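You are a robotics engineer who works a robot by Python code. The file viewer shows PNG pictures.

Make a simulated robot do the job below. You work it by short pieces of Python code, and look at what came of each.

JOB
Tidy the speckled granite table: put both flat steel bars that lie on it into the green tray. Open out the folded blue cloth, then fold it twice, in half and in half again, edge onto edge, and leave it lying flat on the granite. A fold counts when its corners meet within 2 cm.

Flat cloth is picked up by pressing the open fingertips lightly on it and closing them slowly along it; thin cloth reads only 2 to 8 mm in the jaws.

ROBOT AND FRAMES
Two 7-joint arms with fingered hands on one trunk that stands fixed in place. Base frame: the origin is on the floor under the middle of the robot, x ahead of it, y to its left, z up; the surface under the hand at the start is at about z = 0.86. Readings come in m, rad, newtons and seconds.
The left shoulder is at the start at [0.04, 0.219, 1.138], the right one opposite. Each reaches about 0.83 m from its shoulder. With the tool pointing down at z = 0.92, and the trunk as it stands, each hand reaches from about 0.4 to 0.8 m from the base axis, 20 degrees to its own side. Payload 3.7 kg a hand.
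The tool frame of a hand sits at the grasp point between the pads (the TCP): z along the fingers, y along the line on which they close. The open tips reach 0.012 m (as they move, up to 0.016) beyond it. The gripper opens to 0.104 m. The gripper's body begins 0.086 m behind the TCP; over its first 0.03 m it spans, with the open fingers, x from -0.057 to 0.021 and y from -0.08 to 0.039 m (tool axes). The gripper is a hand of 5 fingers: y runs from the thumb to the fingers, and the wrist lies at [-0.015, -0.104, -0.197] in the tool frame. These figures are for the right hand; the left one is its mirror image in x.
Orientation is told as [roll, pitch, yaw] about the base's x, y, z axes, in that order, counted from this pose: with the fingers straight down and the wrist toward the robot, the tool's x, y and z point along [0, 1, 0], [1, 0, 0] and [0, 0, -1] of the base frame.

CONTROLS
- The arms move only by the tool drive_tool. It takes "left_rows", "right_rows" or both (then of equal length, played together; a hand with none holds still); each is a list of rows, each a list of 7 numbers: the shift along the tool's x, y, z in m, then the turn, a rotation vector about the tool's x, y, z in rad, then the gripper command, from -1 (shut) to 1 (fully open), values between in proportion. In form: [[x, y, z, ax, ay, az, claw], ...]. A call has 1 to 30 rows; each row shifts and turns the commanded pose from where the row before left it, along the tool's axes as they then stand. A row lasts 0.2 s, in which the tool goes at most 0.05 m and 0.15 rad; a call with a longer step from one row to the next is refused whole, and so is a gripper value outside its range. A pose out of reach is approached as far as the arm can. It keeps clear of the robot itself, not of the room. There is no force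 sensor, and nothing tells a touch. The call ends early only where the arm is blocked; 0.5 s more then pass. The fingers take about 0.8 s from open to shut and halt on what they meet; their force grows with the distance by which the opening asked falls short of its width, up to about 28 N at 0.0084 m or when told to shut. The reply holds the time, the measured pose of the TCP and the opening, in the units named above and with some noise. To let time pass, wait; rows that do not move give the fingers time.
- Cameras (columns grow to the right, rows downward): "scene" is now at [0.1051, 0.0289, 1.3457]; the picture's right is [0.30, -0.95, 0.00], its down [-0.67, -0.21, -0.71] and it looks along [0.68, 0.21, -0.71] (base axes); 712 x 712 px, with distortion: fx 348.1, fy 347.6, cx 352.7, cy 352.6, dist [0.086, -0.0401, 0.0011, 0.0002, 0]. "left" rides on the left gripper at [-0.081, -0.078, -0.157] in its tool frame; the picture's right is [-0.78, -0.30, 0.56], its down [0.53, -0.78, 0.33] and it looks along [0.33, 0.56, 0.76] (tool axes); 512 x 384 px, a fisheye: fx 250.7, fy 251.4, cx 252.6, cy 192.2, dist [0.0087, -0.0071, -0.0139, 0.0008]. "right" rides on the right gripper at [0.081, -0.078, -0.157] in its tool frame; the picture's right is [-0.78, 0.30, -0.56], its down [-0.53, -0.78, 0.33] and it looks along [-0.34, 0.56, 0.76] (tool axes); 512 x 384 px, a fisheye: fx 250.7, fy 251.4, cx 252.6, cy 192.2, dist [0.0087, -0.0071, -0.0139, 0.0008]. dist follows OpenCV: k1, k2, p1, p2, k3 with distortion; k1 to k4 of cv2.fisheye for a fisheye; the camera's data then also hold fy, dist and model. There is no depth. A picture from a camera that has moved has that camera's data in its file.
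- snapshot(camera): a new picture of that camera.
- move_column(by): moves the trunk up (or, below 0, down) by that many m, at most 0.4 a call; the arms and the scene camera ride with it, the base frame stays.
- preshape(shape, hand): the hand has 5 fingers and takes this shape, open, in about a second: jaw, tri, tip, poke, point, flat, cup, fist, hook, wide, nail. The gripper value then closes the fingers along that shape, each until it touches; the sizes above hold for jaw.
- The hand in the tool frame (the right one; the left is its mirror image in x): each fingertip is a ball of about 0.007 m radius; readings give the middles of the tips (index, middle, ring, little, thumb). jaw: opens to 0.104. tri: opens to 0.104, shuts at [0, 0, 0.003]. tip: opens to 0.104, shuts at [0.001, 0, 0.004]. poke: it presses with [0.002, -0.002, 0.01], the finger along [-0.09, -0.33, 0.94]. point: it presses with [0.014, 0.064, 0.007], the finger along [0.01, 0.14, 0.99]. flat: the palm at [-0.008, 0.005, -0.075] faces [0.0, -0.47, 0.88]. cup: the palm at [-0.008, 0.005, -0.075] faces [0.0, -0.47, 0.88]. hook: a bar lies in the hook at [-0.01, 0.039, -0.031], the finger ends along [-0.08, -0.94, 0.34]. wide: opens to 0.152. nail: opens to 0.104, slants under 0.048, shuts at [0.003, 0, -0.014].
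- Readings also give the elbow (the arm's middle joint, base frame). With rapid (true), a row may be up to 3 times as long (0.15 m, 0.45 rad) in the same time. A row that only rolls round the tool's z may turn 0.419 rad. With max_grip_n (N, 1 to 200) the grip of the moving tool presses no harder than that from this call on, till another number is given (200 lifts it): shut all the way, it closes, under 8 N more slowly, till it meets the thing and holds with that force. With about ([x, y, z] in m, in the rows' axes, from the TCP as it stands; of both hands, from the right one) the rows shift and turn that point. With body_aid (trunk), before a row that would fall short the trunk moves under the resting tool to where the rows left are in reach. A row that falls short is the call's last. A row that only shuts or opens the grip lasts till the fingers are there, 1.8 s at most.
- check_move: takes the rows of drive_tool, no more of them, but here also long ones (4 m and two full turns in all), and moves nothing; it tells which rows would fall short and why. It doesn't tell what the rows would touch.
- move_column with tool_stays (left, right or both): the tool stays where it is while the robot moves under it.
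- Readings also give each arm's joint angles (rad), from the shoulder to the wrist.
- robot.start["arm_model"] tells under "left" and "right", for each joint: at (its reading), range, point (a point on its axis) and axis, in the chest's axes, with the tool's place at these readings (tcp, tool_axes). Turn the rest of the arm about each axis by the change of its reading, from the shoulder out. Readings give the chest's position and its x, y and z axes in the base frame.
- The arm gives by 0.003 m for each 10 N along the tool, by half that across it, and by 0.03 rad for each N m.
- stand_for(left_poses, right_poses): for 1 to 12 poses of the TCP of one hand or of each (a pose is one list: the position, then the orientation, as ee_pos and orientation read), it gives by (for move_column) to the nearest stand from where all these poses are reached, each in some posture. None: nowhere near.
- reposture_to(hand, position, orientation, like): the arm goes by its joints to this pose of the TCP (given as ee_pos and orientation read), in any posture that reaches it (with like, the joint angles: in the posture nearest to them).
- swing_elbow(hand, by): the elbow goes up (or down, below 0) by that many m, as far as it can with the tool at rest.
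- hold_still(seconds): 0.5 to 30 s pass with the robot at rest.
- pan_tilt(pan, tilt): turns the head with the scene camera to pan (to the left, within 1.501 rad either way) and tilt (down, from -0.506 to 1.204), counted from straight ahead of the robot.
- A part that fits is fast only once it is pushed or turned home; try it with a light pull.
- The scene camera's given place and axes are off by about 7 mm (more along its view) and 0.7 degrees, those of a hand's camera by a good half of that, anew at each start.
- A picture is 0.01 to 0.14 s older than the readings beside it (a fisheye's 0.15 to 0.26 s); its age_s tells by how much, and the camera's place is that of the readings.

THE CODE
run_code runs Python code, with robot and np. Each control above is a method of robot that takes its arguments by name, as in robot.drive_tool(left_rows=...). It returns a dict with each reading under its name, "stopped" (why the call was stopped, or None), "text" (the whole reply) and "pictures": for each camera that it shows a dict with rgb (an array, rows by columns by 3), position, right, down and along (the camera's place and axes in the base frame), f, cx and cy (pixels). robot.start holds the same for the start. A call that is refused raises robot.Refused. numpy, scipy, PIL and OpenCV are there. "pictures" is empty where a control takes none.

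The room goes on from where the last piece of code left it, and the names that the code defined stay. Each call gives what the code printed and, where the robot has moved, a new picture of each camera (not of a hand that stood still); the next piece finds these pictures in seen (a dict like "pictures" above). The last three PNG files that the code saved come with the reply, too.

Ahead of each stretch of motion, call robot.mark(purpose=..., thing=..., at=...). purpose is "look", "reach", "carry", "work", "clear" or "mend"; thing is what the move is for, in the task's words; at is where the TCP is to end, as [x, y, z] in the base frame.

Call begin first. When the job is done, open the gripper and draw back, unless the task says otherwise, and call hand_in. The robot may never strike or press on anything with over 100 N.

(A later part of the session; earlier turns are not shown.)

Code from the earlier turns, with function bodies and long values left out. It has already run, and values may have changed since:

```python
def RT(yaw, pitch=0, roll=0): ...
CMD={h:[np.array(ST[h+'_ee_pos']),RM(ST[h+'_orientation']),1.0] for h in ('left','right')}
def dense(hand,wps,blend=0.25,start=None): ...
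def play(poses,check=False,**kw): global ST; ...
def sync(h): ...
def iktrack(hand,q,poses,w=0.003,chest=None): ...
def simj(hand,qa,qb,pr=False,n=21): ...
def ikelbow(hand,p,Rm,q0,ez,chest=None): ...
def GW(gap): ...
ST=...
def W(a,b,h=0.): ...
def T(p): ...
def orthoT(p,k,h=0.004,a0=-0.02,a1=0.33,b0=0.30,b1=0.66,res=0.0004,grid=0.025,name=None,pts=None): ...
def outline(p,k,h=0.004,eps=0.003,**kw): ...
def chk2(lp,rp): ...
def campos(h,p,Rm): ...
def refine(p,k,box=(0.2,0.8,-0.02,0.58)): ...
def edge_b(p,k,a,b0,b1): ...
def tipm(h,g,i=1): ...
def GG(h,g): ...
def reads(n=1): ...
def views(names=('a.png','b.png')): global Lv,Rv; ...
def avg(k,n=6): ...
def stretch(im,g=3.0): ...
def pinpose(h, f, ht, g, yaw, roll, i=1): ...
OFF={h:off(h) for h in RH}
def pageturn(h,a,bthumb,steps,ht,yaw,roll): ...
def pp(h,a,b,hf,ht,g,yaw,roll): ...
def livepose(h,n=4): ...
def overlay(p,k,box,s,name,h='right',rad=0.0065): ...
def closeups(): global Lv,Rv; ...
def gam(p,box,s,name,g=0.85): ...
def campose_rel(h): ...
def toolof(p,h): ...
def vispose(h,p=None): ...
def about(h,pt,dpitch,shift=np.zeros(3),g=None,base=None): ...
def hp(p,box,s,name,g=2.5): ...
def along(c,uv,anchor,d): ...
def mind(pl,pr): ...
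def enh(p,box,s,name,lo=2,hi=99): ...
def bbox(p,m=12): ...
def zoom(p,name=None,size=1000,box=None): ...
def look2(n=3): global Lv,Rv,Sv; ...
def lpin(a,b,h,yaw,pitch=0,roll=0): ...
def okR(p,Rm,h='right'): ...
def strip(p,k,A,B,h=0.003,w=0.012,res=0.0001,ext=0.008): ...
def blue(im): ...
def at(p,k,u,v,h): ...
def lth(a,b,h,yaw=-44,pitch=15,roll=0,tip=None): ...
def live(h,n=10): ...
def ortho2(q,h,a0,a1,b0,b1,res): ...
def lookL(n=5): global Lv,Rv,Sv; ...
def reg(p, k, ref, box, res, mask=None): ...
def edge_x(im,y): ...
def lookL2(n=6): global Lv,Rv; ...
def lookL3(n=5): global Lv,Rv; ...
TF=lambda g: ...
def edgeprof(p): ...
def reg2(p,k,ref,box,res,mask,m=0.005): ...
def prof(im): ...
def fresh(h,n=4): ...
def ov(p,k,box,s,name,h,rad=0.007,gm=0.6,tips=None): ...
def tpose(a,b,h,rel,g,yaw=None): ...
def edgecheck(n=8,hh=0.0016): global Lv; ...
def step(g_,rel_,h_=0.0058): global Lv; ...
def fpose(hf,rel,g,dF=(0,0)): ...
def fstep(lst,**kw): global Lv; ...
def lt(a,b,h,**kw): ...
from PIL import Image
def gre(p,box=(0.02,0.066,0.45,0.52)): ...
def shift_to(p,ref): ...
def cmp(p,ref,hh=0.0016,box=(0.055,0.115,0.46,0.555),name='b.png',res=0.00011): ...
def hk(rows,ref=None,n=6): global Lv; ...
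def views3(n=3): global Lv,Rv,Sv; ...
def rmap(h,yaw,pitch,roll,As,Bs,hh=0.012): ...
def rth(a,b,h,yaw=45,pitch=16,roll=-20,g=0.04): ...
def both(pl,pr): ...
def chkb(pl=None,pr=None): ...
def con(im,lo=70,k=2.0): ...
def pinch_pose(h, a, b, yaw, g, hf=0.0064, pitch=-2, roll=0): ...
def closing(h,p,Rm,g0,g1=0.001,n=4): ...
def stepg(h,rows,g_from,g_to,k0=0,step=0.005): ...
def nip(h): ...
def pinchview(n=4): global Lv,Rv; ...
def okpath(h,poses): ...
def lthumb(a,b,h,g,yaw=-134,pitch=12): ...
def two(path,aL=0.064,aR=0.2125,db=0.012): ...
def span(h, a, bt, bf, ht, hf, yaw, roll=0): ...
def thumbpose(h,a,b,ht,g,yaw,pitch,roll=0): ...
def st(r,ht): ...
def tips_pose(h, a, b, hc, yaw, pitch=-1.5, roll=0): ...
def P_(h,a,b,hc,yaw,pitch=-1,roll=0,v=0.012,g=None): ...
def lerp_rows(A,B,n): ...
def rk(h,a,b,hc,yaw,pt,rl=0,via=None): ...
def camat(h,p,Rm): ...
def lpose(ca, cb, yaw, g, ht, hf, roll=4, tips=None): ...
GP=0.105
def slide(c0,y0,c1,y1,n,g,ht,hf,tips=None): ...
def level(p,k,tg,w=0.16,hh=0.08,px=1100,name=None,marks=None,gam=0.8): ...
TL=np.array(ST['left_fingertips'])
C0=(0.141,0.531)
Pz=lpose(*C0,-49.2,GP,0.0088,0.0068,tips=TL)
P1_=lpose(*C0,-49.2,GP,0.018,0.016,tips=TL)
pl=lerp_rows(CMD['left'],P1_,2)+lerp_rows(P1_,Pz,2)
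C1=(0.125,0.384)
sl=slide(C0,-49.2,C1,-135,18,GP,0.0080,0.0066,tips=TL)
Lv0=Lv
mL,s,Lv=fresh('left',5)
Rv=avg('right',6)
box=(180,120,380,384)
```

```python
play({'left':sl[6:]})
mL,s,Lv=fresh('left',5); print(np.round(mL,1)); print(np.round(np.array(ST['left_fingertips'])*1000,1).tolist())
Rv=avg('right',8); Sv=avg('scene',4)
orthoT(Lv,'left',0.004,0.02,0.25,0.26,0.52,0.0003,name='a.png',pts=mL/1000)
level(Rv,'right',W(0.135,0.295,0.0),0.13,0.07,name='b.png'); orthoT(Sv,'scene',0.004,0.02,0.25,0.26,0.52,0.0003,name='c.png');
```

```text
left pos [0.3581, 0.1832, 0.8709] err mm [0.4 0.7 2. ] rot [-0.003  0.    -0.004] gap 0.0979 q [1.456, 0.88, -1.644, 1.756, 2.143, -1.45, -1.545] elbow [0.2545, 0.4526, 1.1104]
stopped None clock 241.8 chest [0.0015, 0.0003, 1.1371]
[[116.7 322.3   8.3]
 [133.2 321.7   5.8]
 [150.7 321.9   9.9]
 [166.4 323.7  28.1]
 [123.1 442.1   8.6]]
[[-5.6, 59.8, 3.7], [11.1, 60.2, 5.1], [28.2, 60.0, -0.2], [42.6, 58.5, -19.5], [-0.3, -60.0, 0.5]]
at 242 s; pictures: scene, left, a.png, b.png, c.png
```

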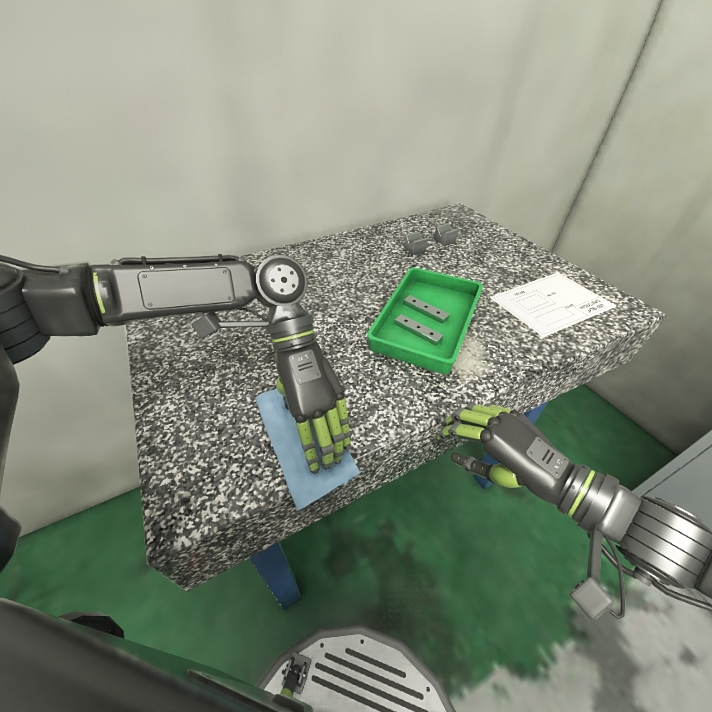

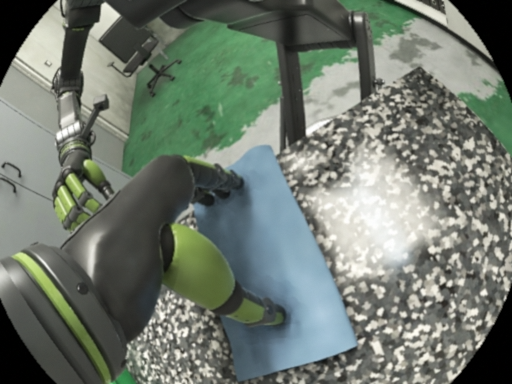

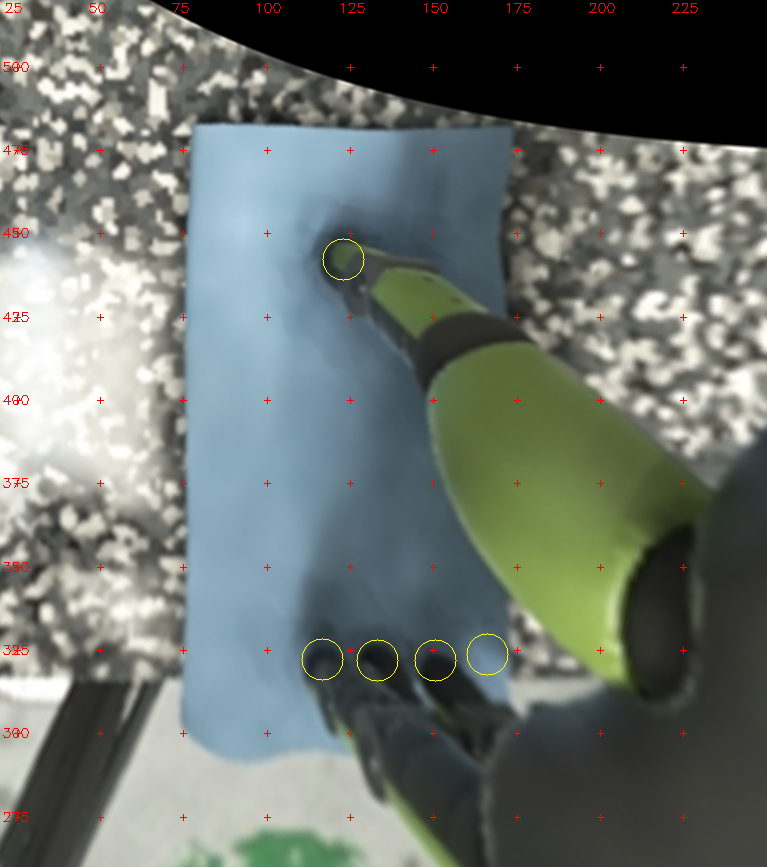

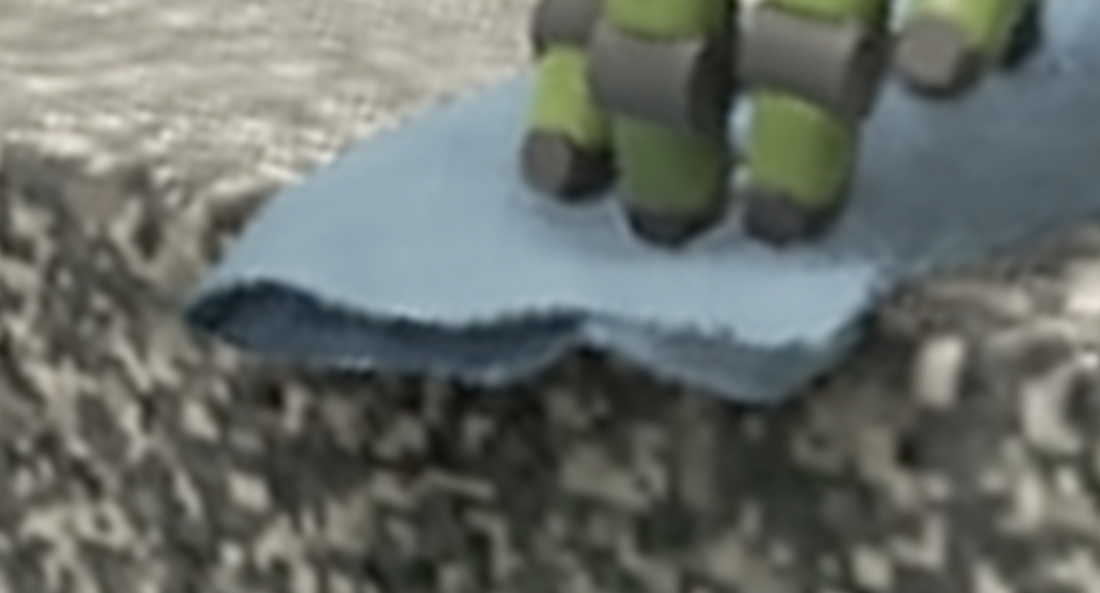

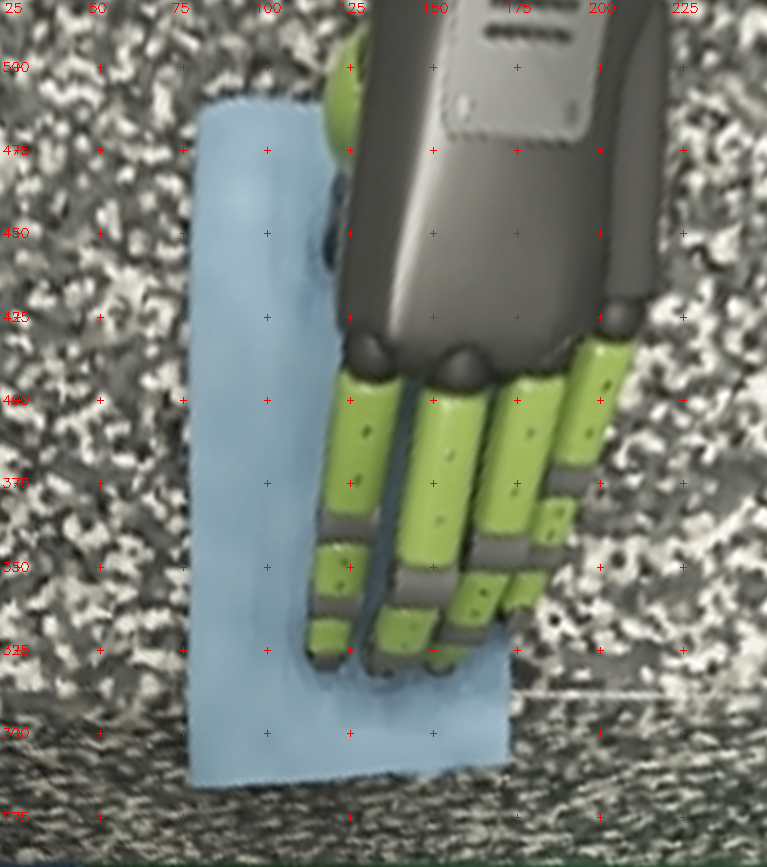

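```python
Rv=avg('right',24)
mk=[(0.077,0.290,0),(0.146,0.291,0),(0.165,0.310,0),(0.148,0.307,-0.009),(0.172,0.291,0.005),(0.18,0.314,0)]+[tuple(mL[i]/1000) for i in (0,1,2)]
im=level(Rv,'right',W(0.145,0.298,0.0),0.07,0.045,marks=mk,gam=0.6); Image.fromarray(im).save('a.png')
level(Rv,'right',W(0.145,0.298,0.0),0.07,0.045,name='b.png',gam=0.9)
print(T(np.array(Rv['position'])))
x=Rv['rgb'].astype(float); bl=np.clip((x[...,2]-x[...,0])/(x.sum(2)+20)*1500+60,0,255).astype(np.uint8); q=dict(Rv); q['rgb']=np.dstack([bl]*3)
level(q,'right',W(0.145,0.298,0.0),0.07,0.045,name='c.png',gam=1);
```

```text
[0.2807 0.0759 0.0815]
at 242 s; pictures: a.png, b.png, c.png
```

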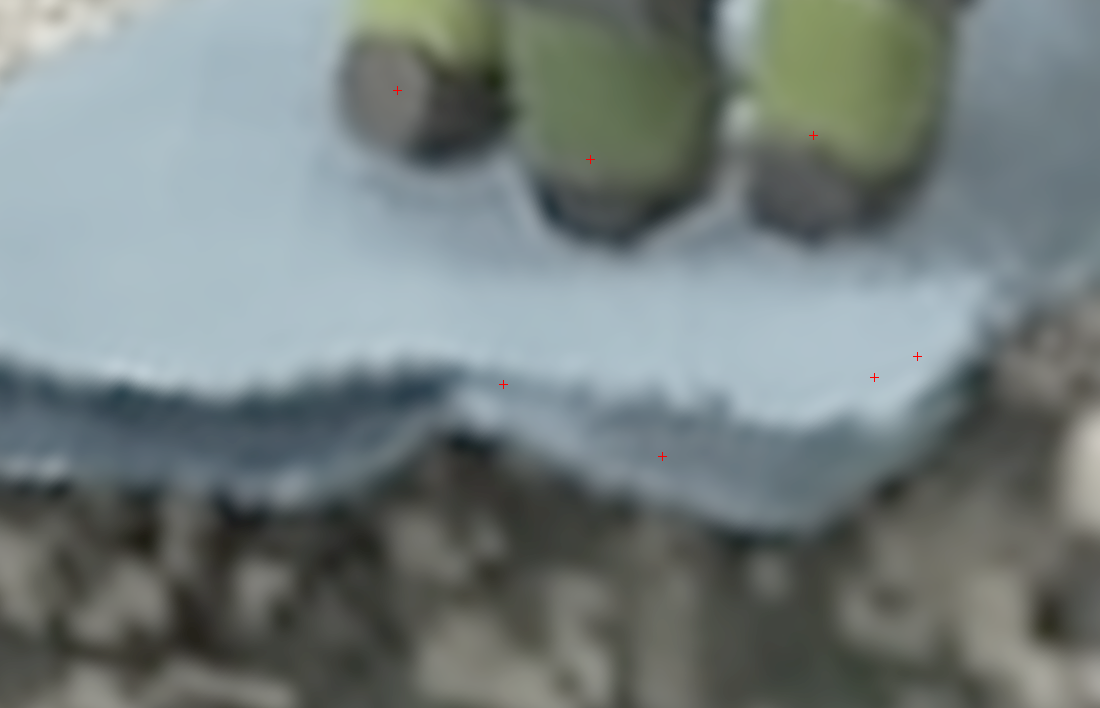

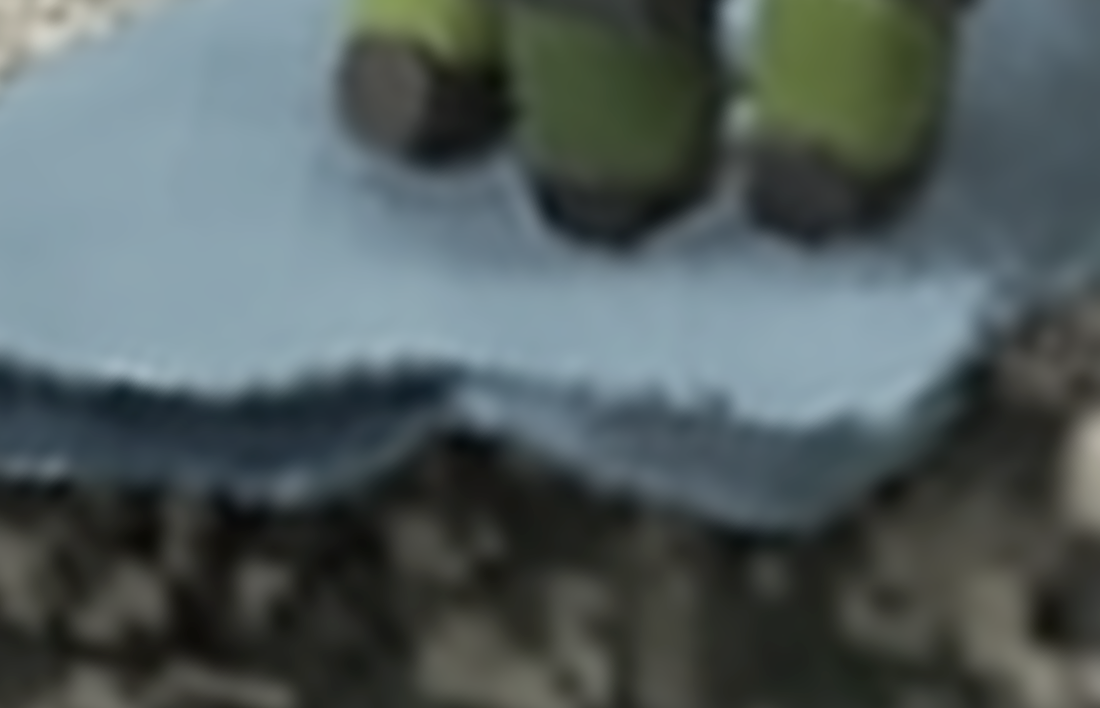

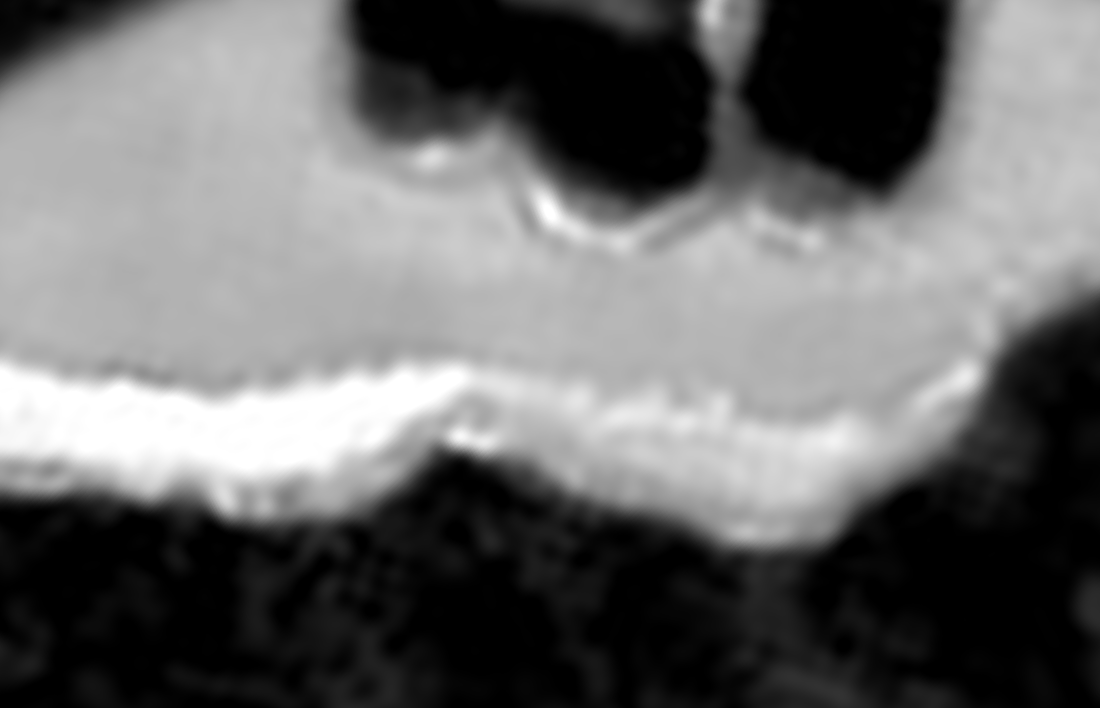

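```python
Sv=avg('scene',24); Lv=avg('left',12)
im=orthoT(Sv,'scene',0.004,0.06,0.19,0.265,0.335,0.00012,name='a.png',grid=0.01)
Image.fromarray(con(im,60,1.8)).save('b.png')
im=orthoT(Lv,'left',0.004,0.06,0.19,0.265,0.345,0.00012,name='c.png',grid=0.01)
```

```text
at 242 s; pictures: a.png, b.png, c.png
```

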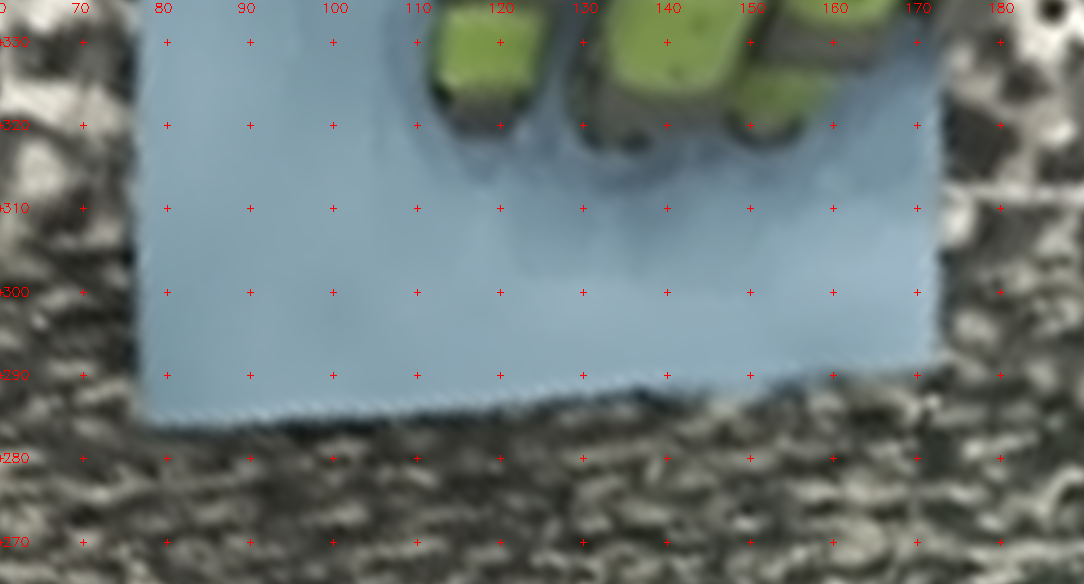

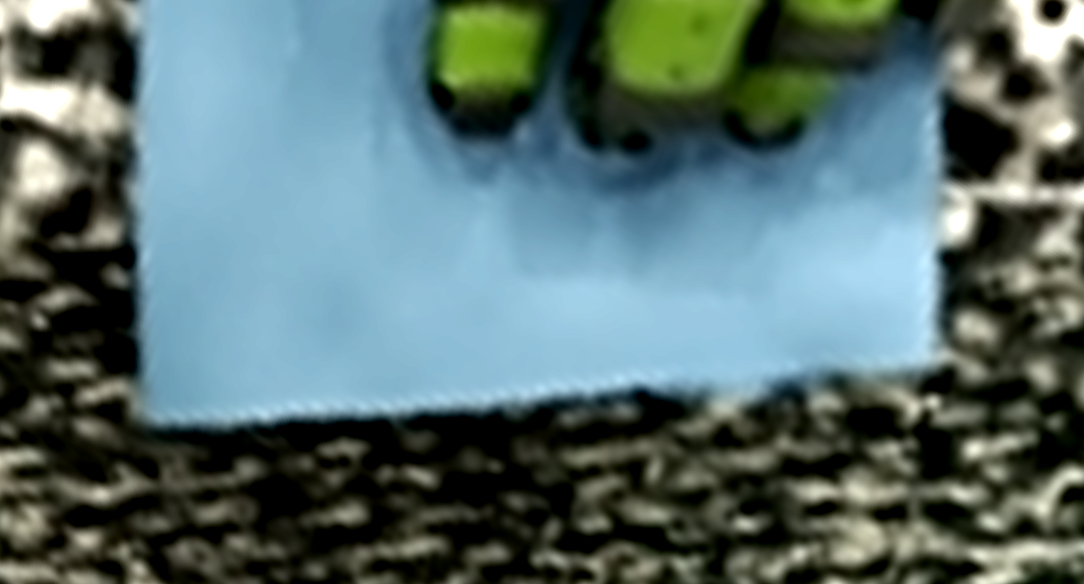

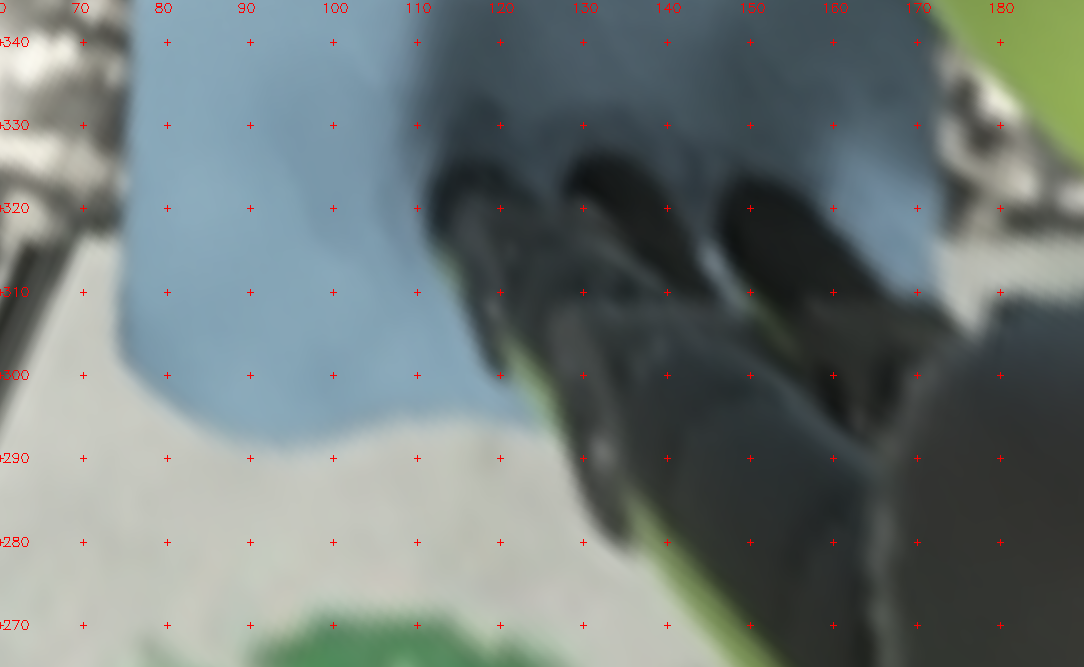

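```python
def fpose(a,bf,hf,dist,pitch,yaw=-135,roll=0):
    g=max(dist-0.0147,0.0); Rm=RT(yaw,pitch,roll); tf=(tipm('left',g,0)+tipm('left',g,1))/2; tf[0]=0
    return (W(a,bf,hf)-Rm@tf-OFF['left'],Rm,GW(g))
def gapof(c): return (c+1)/2*0.152
def FT(r):
    g=gapof(r[2]); return np.round(np.r_[T(r[0]+OFF['left']+r[1]@tipm('left',g,1)),T(r[0]+OFF['left']+r[1]@tipm('left',g,4))[1:]]*1000)
AA=0.122
wl=[fpose(0.124,0.321,0.028,0.1197,-2,roll=3)+(0.014,),fpose(AA,0.275,0.030,0.088,-24)+(0.025,),fpose(AA,0.266,-0.018,0.074,-38)+(0.02,),fpose(AA,0.297,-0.022,0.074,-38)+(0.012,)]
n,f=dense('left',wl); pl=f(n); print(n,chkb(pl,[tuple(CMD['right'])]*n),mind(pl,[CMD['right']]*n))
for r in pl: print(FT(r),round(gapof(r[2]),4))
# the rest: lift, close, carry over
rest=[fpose(AA,0.300,0.0,0.055,-40),fpose(AA,0.308,0.019,0.015,-42)]+[tips_pose('left',AA,b,h,-135,p)+(-1,) for b,h,p in ((0.335,0.06,-25),(0.385,0.082,0),(0.44,0.06,20),(0.47,0.018,30))]
print(chkb(pl+rest,[tuple(CMD['right'])]*(n+len(rest))))
for p in (20,30,40,50): print(p,okpath('left',[r[:2] for r in pl[::3]+rest[:-1]]+[tips_pose('left',AA,0.47,0.018,-135,p)]))
```

```text
11 True 0.16142655159232758
[135. 323.  12. 443.  14.] 0.105
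[135. 319.  23. 439.  29.] 0.105
[134. 309.  26. 421.  42.] 0.0977
[134. 295.  27. 394.  54.] 0.0875
[133. 281.  27. 367.  62.] 0.0775
[133. 273.  17. 348.  57.] 0.0699
[133. 269.  -2. 335.  43.] 0.0642
[133. 270. -16. 328.  30.] 0.0593
[133. 279. -20. 337.  27.] 0.0593
[133. 290. -21. 348.  25.] 0.0593
[133. 297. -22. 355.  25.] 0.0593
True
20 (True, 'every row is in reach\nleft fingertips at the last pose, as now bent (base frame): [[0.375, 0.211, 0.898], [0.386, 0.198, 0.899], [0.399, 0.187, 0.902]')
30 (True, 'every row is in reach\nleft fingertips at the last pose, as now bent (base frame): [[0.378, 0.214, 0.908], [0.389, 0.201, 0.908], [0.402, 0.19, 0.911],')
40 (False, 'left hand would fall short: row 10 (row 10: joint 5, 6 at its end (1 is at the shoulder); short by 0.006 m and 0.035 rad; no clear posture reaches the')
50 (False, 'left hand would fall short: row 10 (row 10: joint 5, 6 at its end (1 is at the shoulder); short by 0.019 m and 0.192 rad; no clear posture reaches the')
at 242 s; pictures: scene
```

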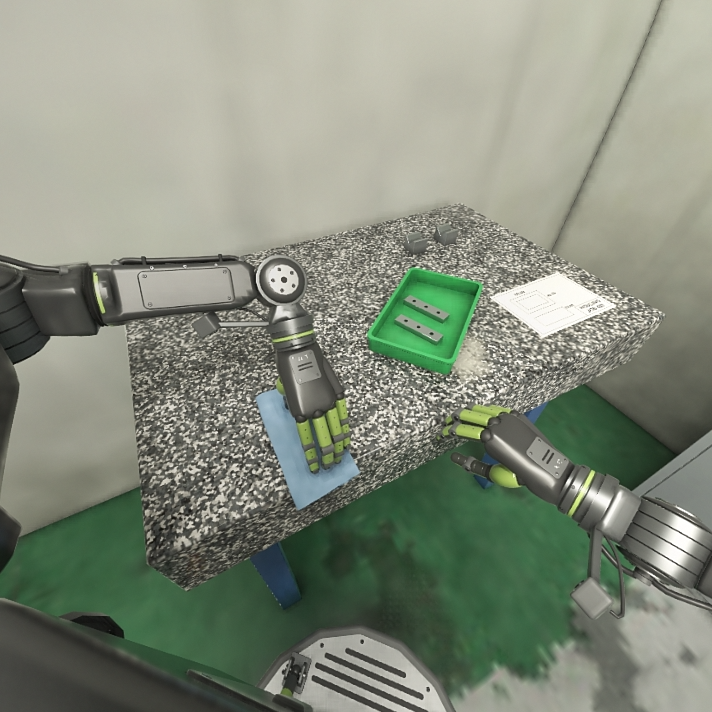

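```python
robot.mark(purpose='reach',thing='blue cloth: end of the strip, both layers',at=[float(v) for v in pl[-1][0]])
play({'left':pl[:8]})
mL,s,Lv=fresh('left',5); print(np.round(mL,1))
Rv=avg('right',10)
orthoT(Lv,'left',0.002,0.02,0.25,0.26,0.52,0.0003,name='a.png',pts=mL/1000)
level(Rv,'right',W(0.135,0.30,0.01),0.18,0.12,name='b.png',marks=[tuple(m/1000) for m in mL]);
```

```text
left pos [0.2969, 0.1235, 0.8683] err mm [ 1.5  0.9 -0.9] rot [-0.    -0.003 -0.001] gap 0.059 q [1.634, 0.565, -1.827, 2.334, 1.449, -1.377, -0.581] elbow [0.3167, 0.3708, 1.1524]
stopped None clock 245.1 chest [0.0022, -0.0012, 1.1355]
[[117.  271.3 -17.3]
 [134.1 270.1 -18. ]
 [149.9 268.7 -14.1]
 [166.  257.7  -6.3]
 [122.9 328.9  28.4]]
at 245 s; pictures: scene, left, a.png, b.png
```

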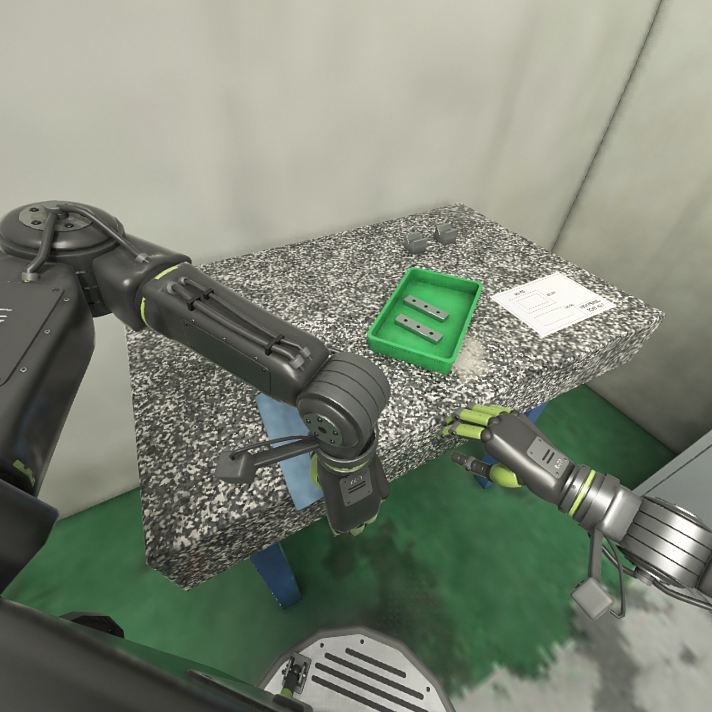

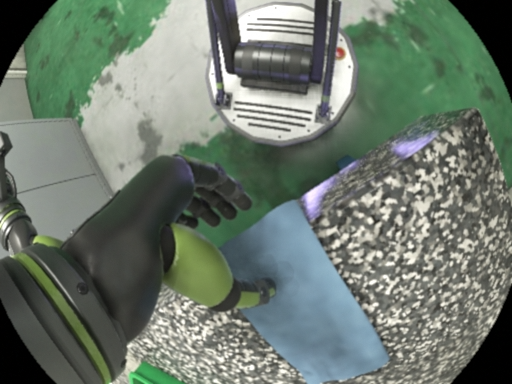

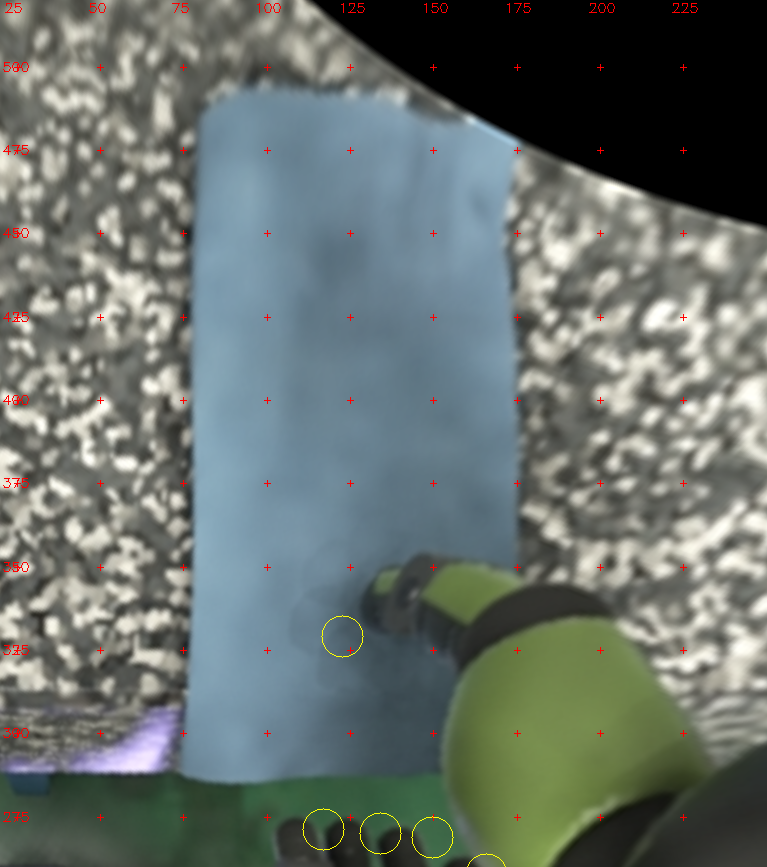

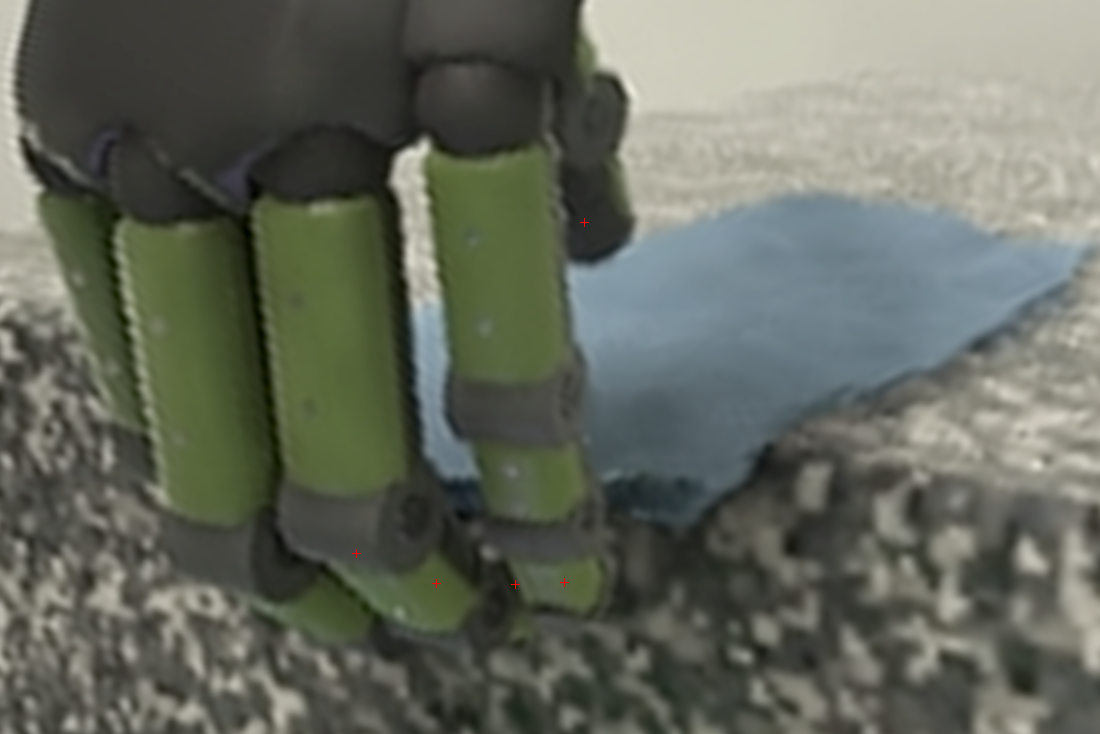

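```python
AA=0.122
A1=fpose(AA,0.280,-0.022,0.074,-38); A2=fpose(AA,0.297,-0.022,0.074,-38); A3=fpose(AA,0.2995,0.000,0.050,-40); A4=fpose(AA,0.305,0.012,0.034,-41)
pl=[A1]+lerp_rows(A1,A2,2)+lerp_rows(A2,A3,3)+lerp_rows(A3,A4,2)
print(chkb(pl,[tuple(CMD['right'])]*len(pl)))
for r in pl: print(FT(r),round(gapof(r[2]),4))
play({'left':pl})
mL,s,Lv=fresh('left',6); print(np.round(mL,1))
Rv=avg('right',8)
zoom(Lv,'a.png',1000,(170,150,330,310))
level(Rv,'right',W(0.135,0.32,0.02),0.18,0.12,name='b.png',marks=[tuple(m/1000) for m in mL]);
```

```text
True
[133. 280. -22. 338.  25.] 0.0593
[133. 288. -22. 346.  25.] 0.0593
[133. 297. -22. 355.  25.] 0.0593
[133. 298. -15. 349.  28.] 0.0513
[133. 299.  -8. 343.  30.] 0.0433
[133. 299.  -0. 337.  33.] 0.0353
[133. 302.   6. 333.  34.] 0.0273
[133. 305.  12. 330.  35.] 0.0193
left pos [0.3077, 0.1367, 0.8868] err mm [-0.5  1.3  1.5] rot [ 0.003  0.002 -0.001] gap 0.022 q [1.71, 0.574, -1.829, 2.34, 1.491, -1.419, -0.595] elbow [0.3137, 0.3768, 1.1678]
stopped None clock 247.2 chest [0.0014, -0.0011, 1.1321]
[[116.4 304.2  12.8]
 [134.2 303.3  12.2]
 [149.4 302.8  16.6]
 [165.5 293.   24.9]
 [122.9 330.9  36.7]]
at 248 s; pictures: scene, left, a.png, b.png
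```

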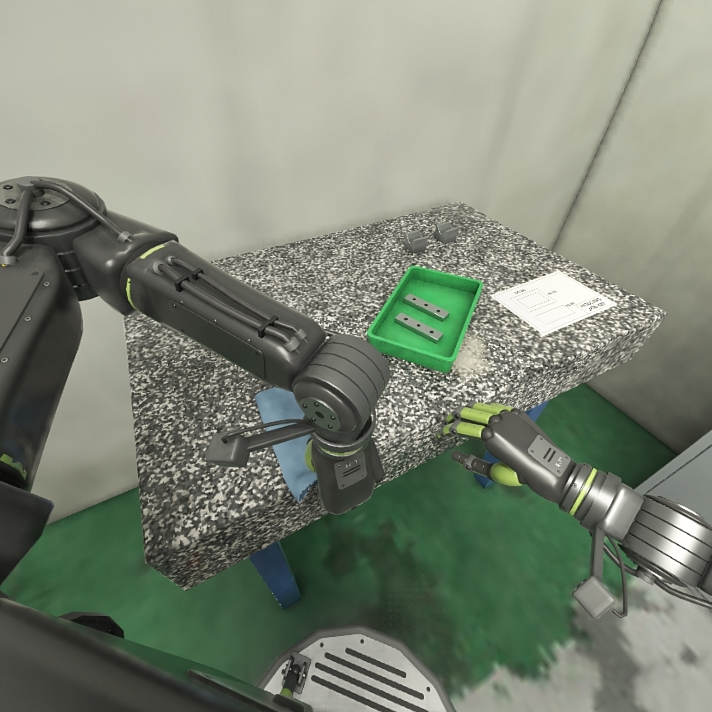

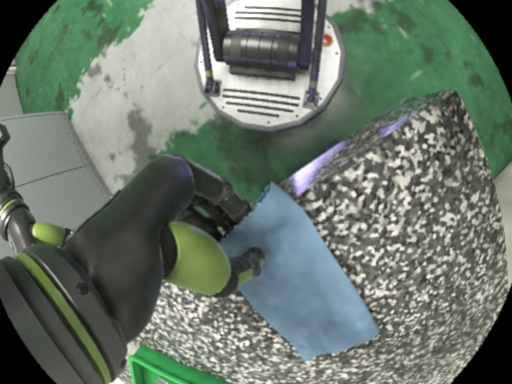

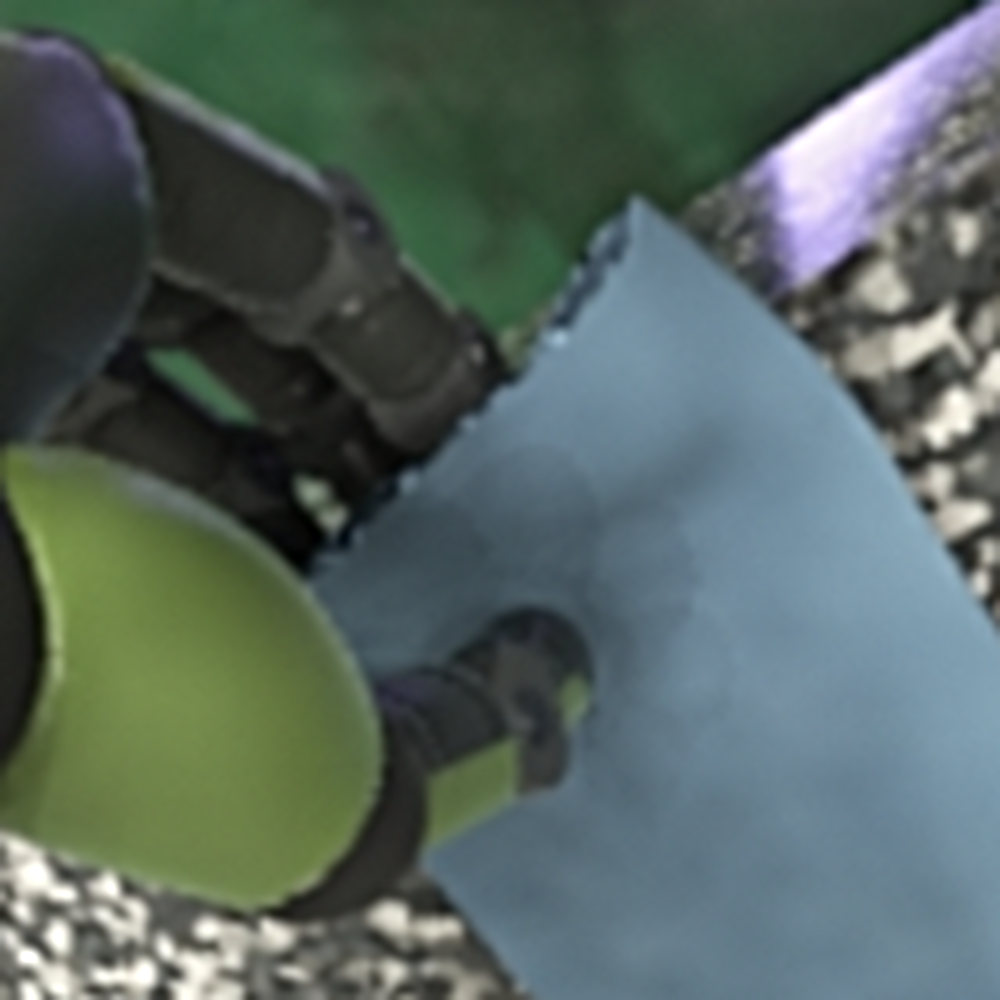

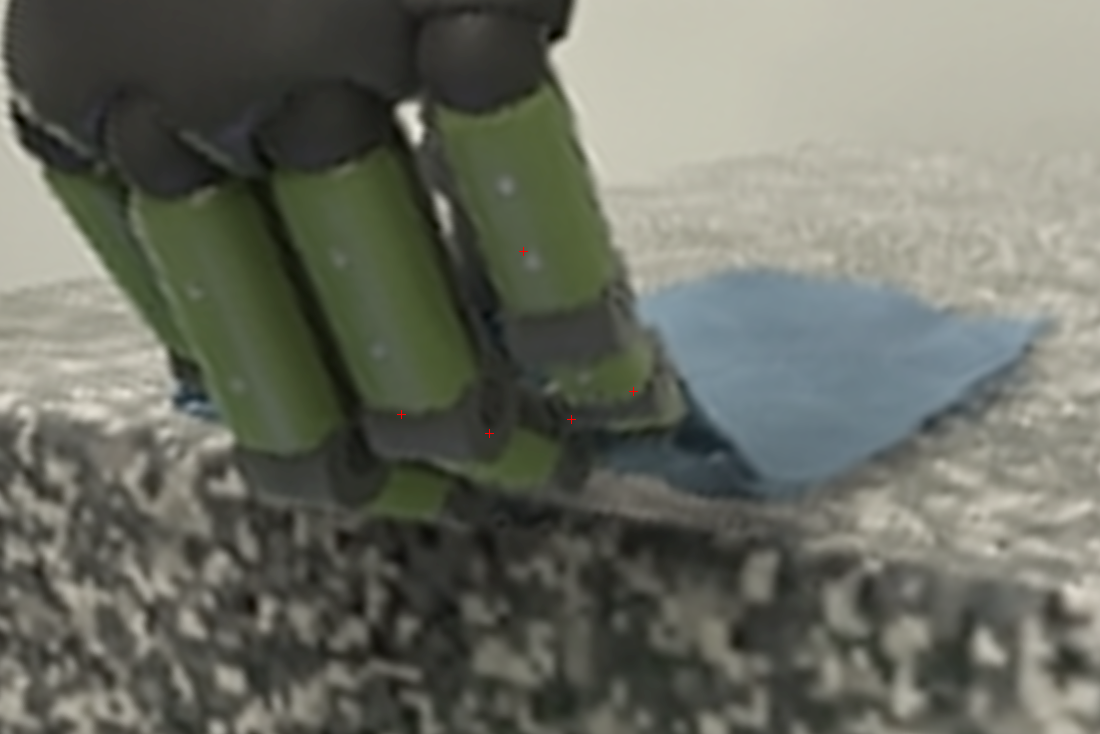

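```python
B1=fpose(AA,0.3085,0.016,0.0245,-42); B2=fpose(AA,0.311,0.020,0.0152,-42)
pl=[B1,B2,B2,B2]
play({'left':pl},max_grip_n=8)
mL,s,Lv=fresh('left',8); print(np.round(mL,1),nip('left'))
Rv=avg('right',8)
zoom(Lv,'a.png',1000,(200,170,320,290))
level(Rv,'right',W(0.135,0.32,0.02),0.18,0.12,name='b.png',marks=[tuple(m/1000) for m in mL]);orthoT(Lv,'left',0.004,0.02,0.25,0.26,0.52,0.0003,name='c.png',pts=mL/1000);
```

```text
left pos [0.3077, 0.1359, 0.888] err mm [0.4 1.4 0.8] rot [ 0.004  0.001 -0.002] gap 0.0 q [1.717, 0.557, -1.829, 2.346, 1.485, -1.433, -0.574] elbow [0.3155, 0.3717, 1.1671]
stopped None clock 249.1 chest [0.0014, -0.0012, 1.1321]
[[114.5 315.   21.6]
 [132.4 316.3  21.8]
 [148.5 314.6  27.2]
 [163.9 305.3  35.2]
 [121.8 323.7  31.4]] [1.6 2.7]
at 249 s; pictures: scene, left, a.png, b.png, c.png
```

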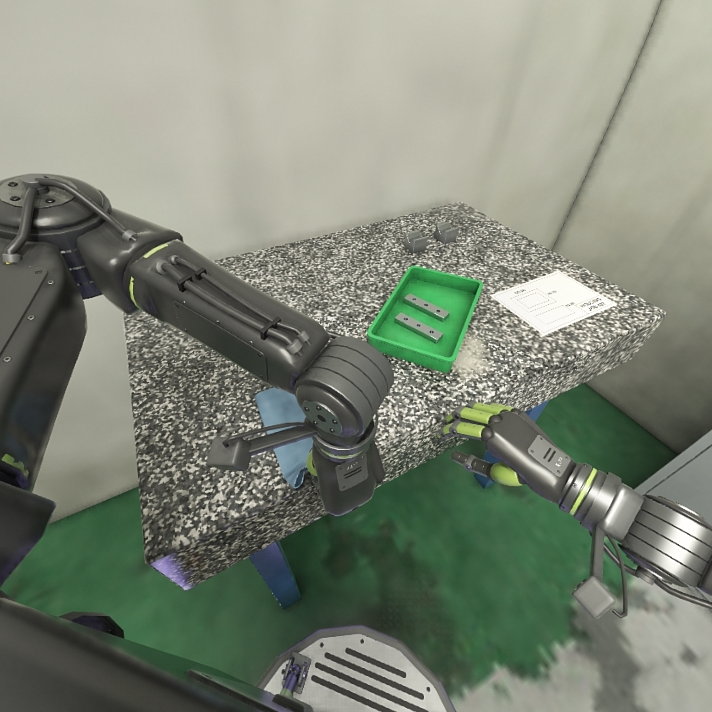

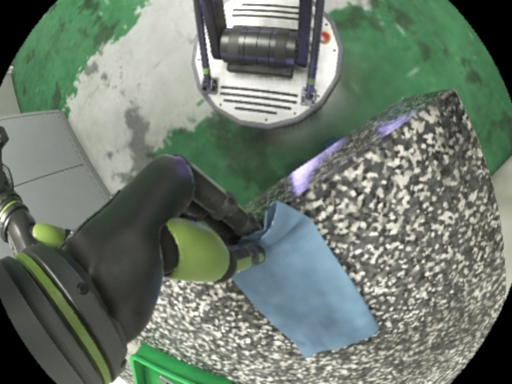

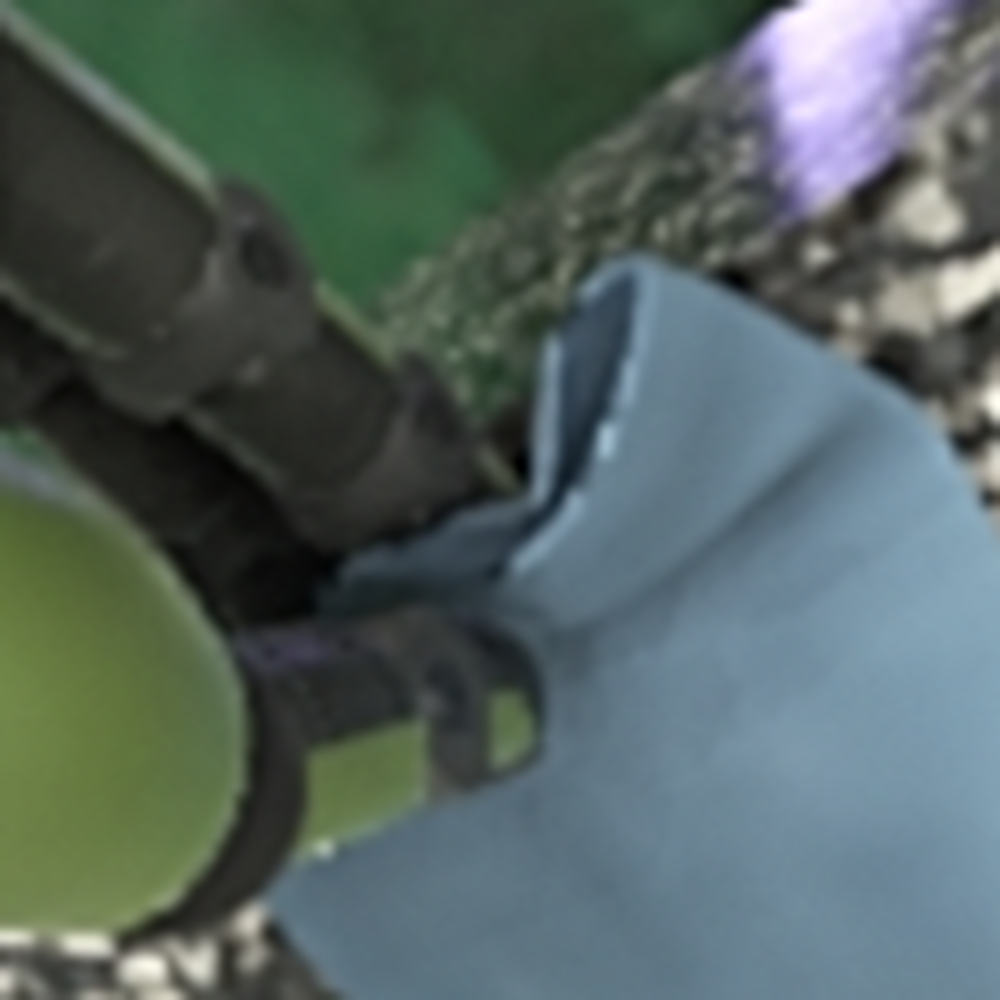

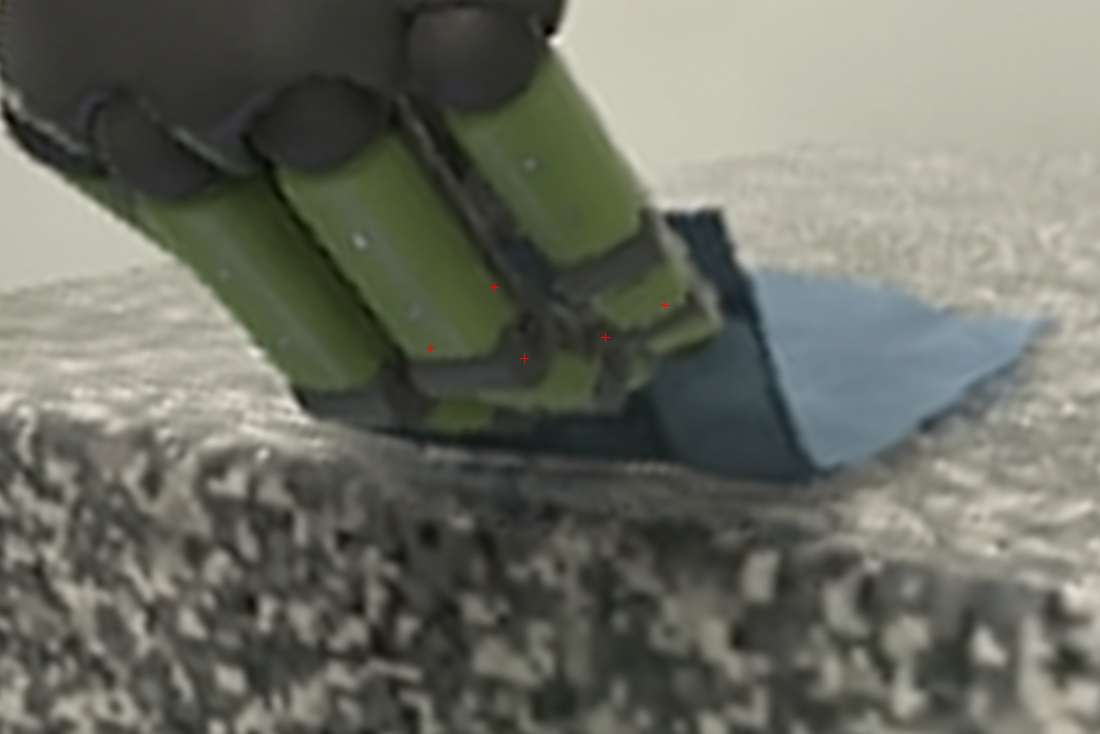

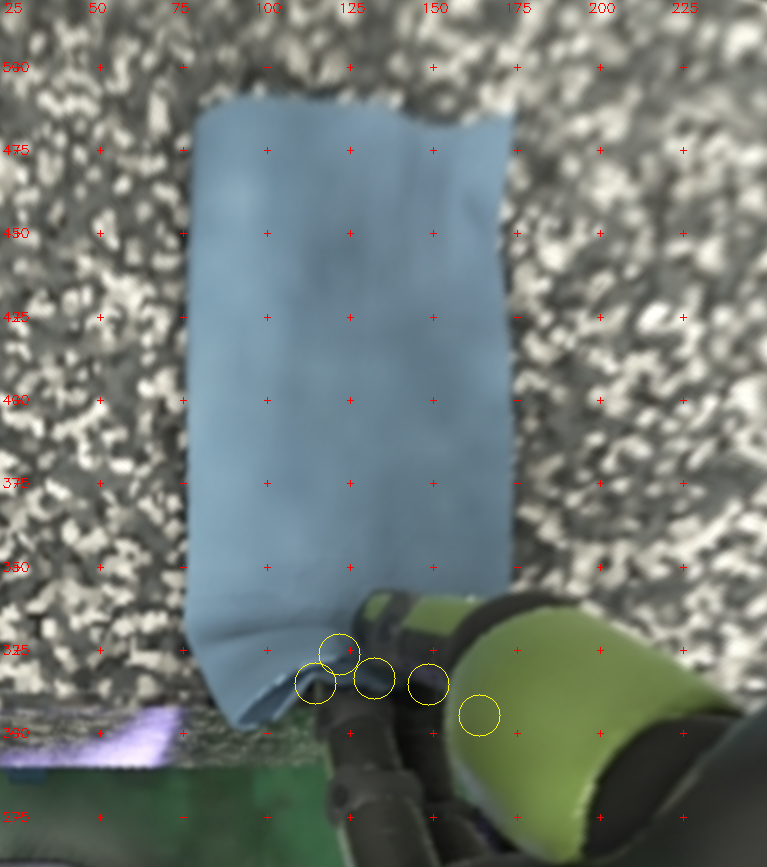

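```python
wl=[P_('left',0.122,0.332,0.053,-135,-32,0,0.012),P_('left',0.1225,0.360,0.072,-135.3,-15,0,0.014),P_('left',0.123,0.390,0.076,-135.6,0,0,0.014),P_('left',0.1235,0.420,0.068,-136,10,0,0.014)]
n,f=dense('left',wl); pl=f(n); print(n,chkb(pl,[tuple(CMD['right'])]*n))
robot.mark(purpose='work',thing='blue cloth, second fold',at=[float(v) for v in pl[-1][0]])
play({'left':pl})
mL,s,Lv=fresh('left',6); print(np.round(mL,1),nip('left'))
Rv=avg('right',8); Sv=avg('scene',4)
zoom(Lv,'a.png',900)
level(Rv,'right',W(0.135,0.41,0.035),0.20,0.12,name='b.png');orthoT(Lv,'left',0.004,0.02,0.25,0.30,0.52,0.0003,name='c.png',pts=mL/1000);
```

```text
11 True
left pos [0.3818, 0.209, 0.9317] err mm [-2.   0.1  1.1] rot [-0.001 -0.    -0.006] gap 0.0 q [1.503, 0.92, -1.571, 1.585, 2.339, -1.635, -1.709] elbow [0.2478, 0.4584, 1.1251]
stopped None clock 252.1 chest [0.0013, 0.0005, 1.1386]
[[115.1 415.2  66.5]
 [133.1 417.9  66.3]
 [149.2 418.7  70.4]
 [164.6 419.   82.8]
 [123.4 427.1  66.1]] [ 1.1 -0. ]
at 252 s; pictures: scene, left, a.png, b.png, c.png
```

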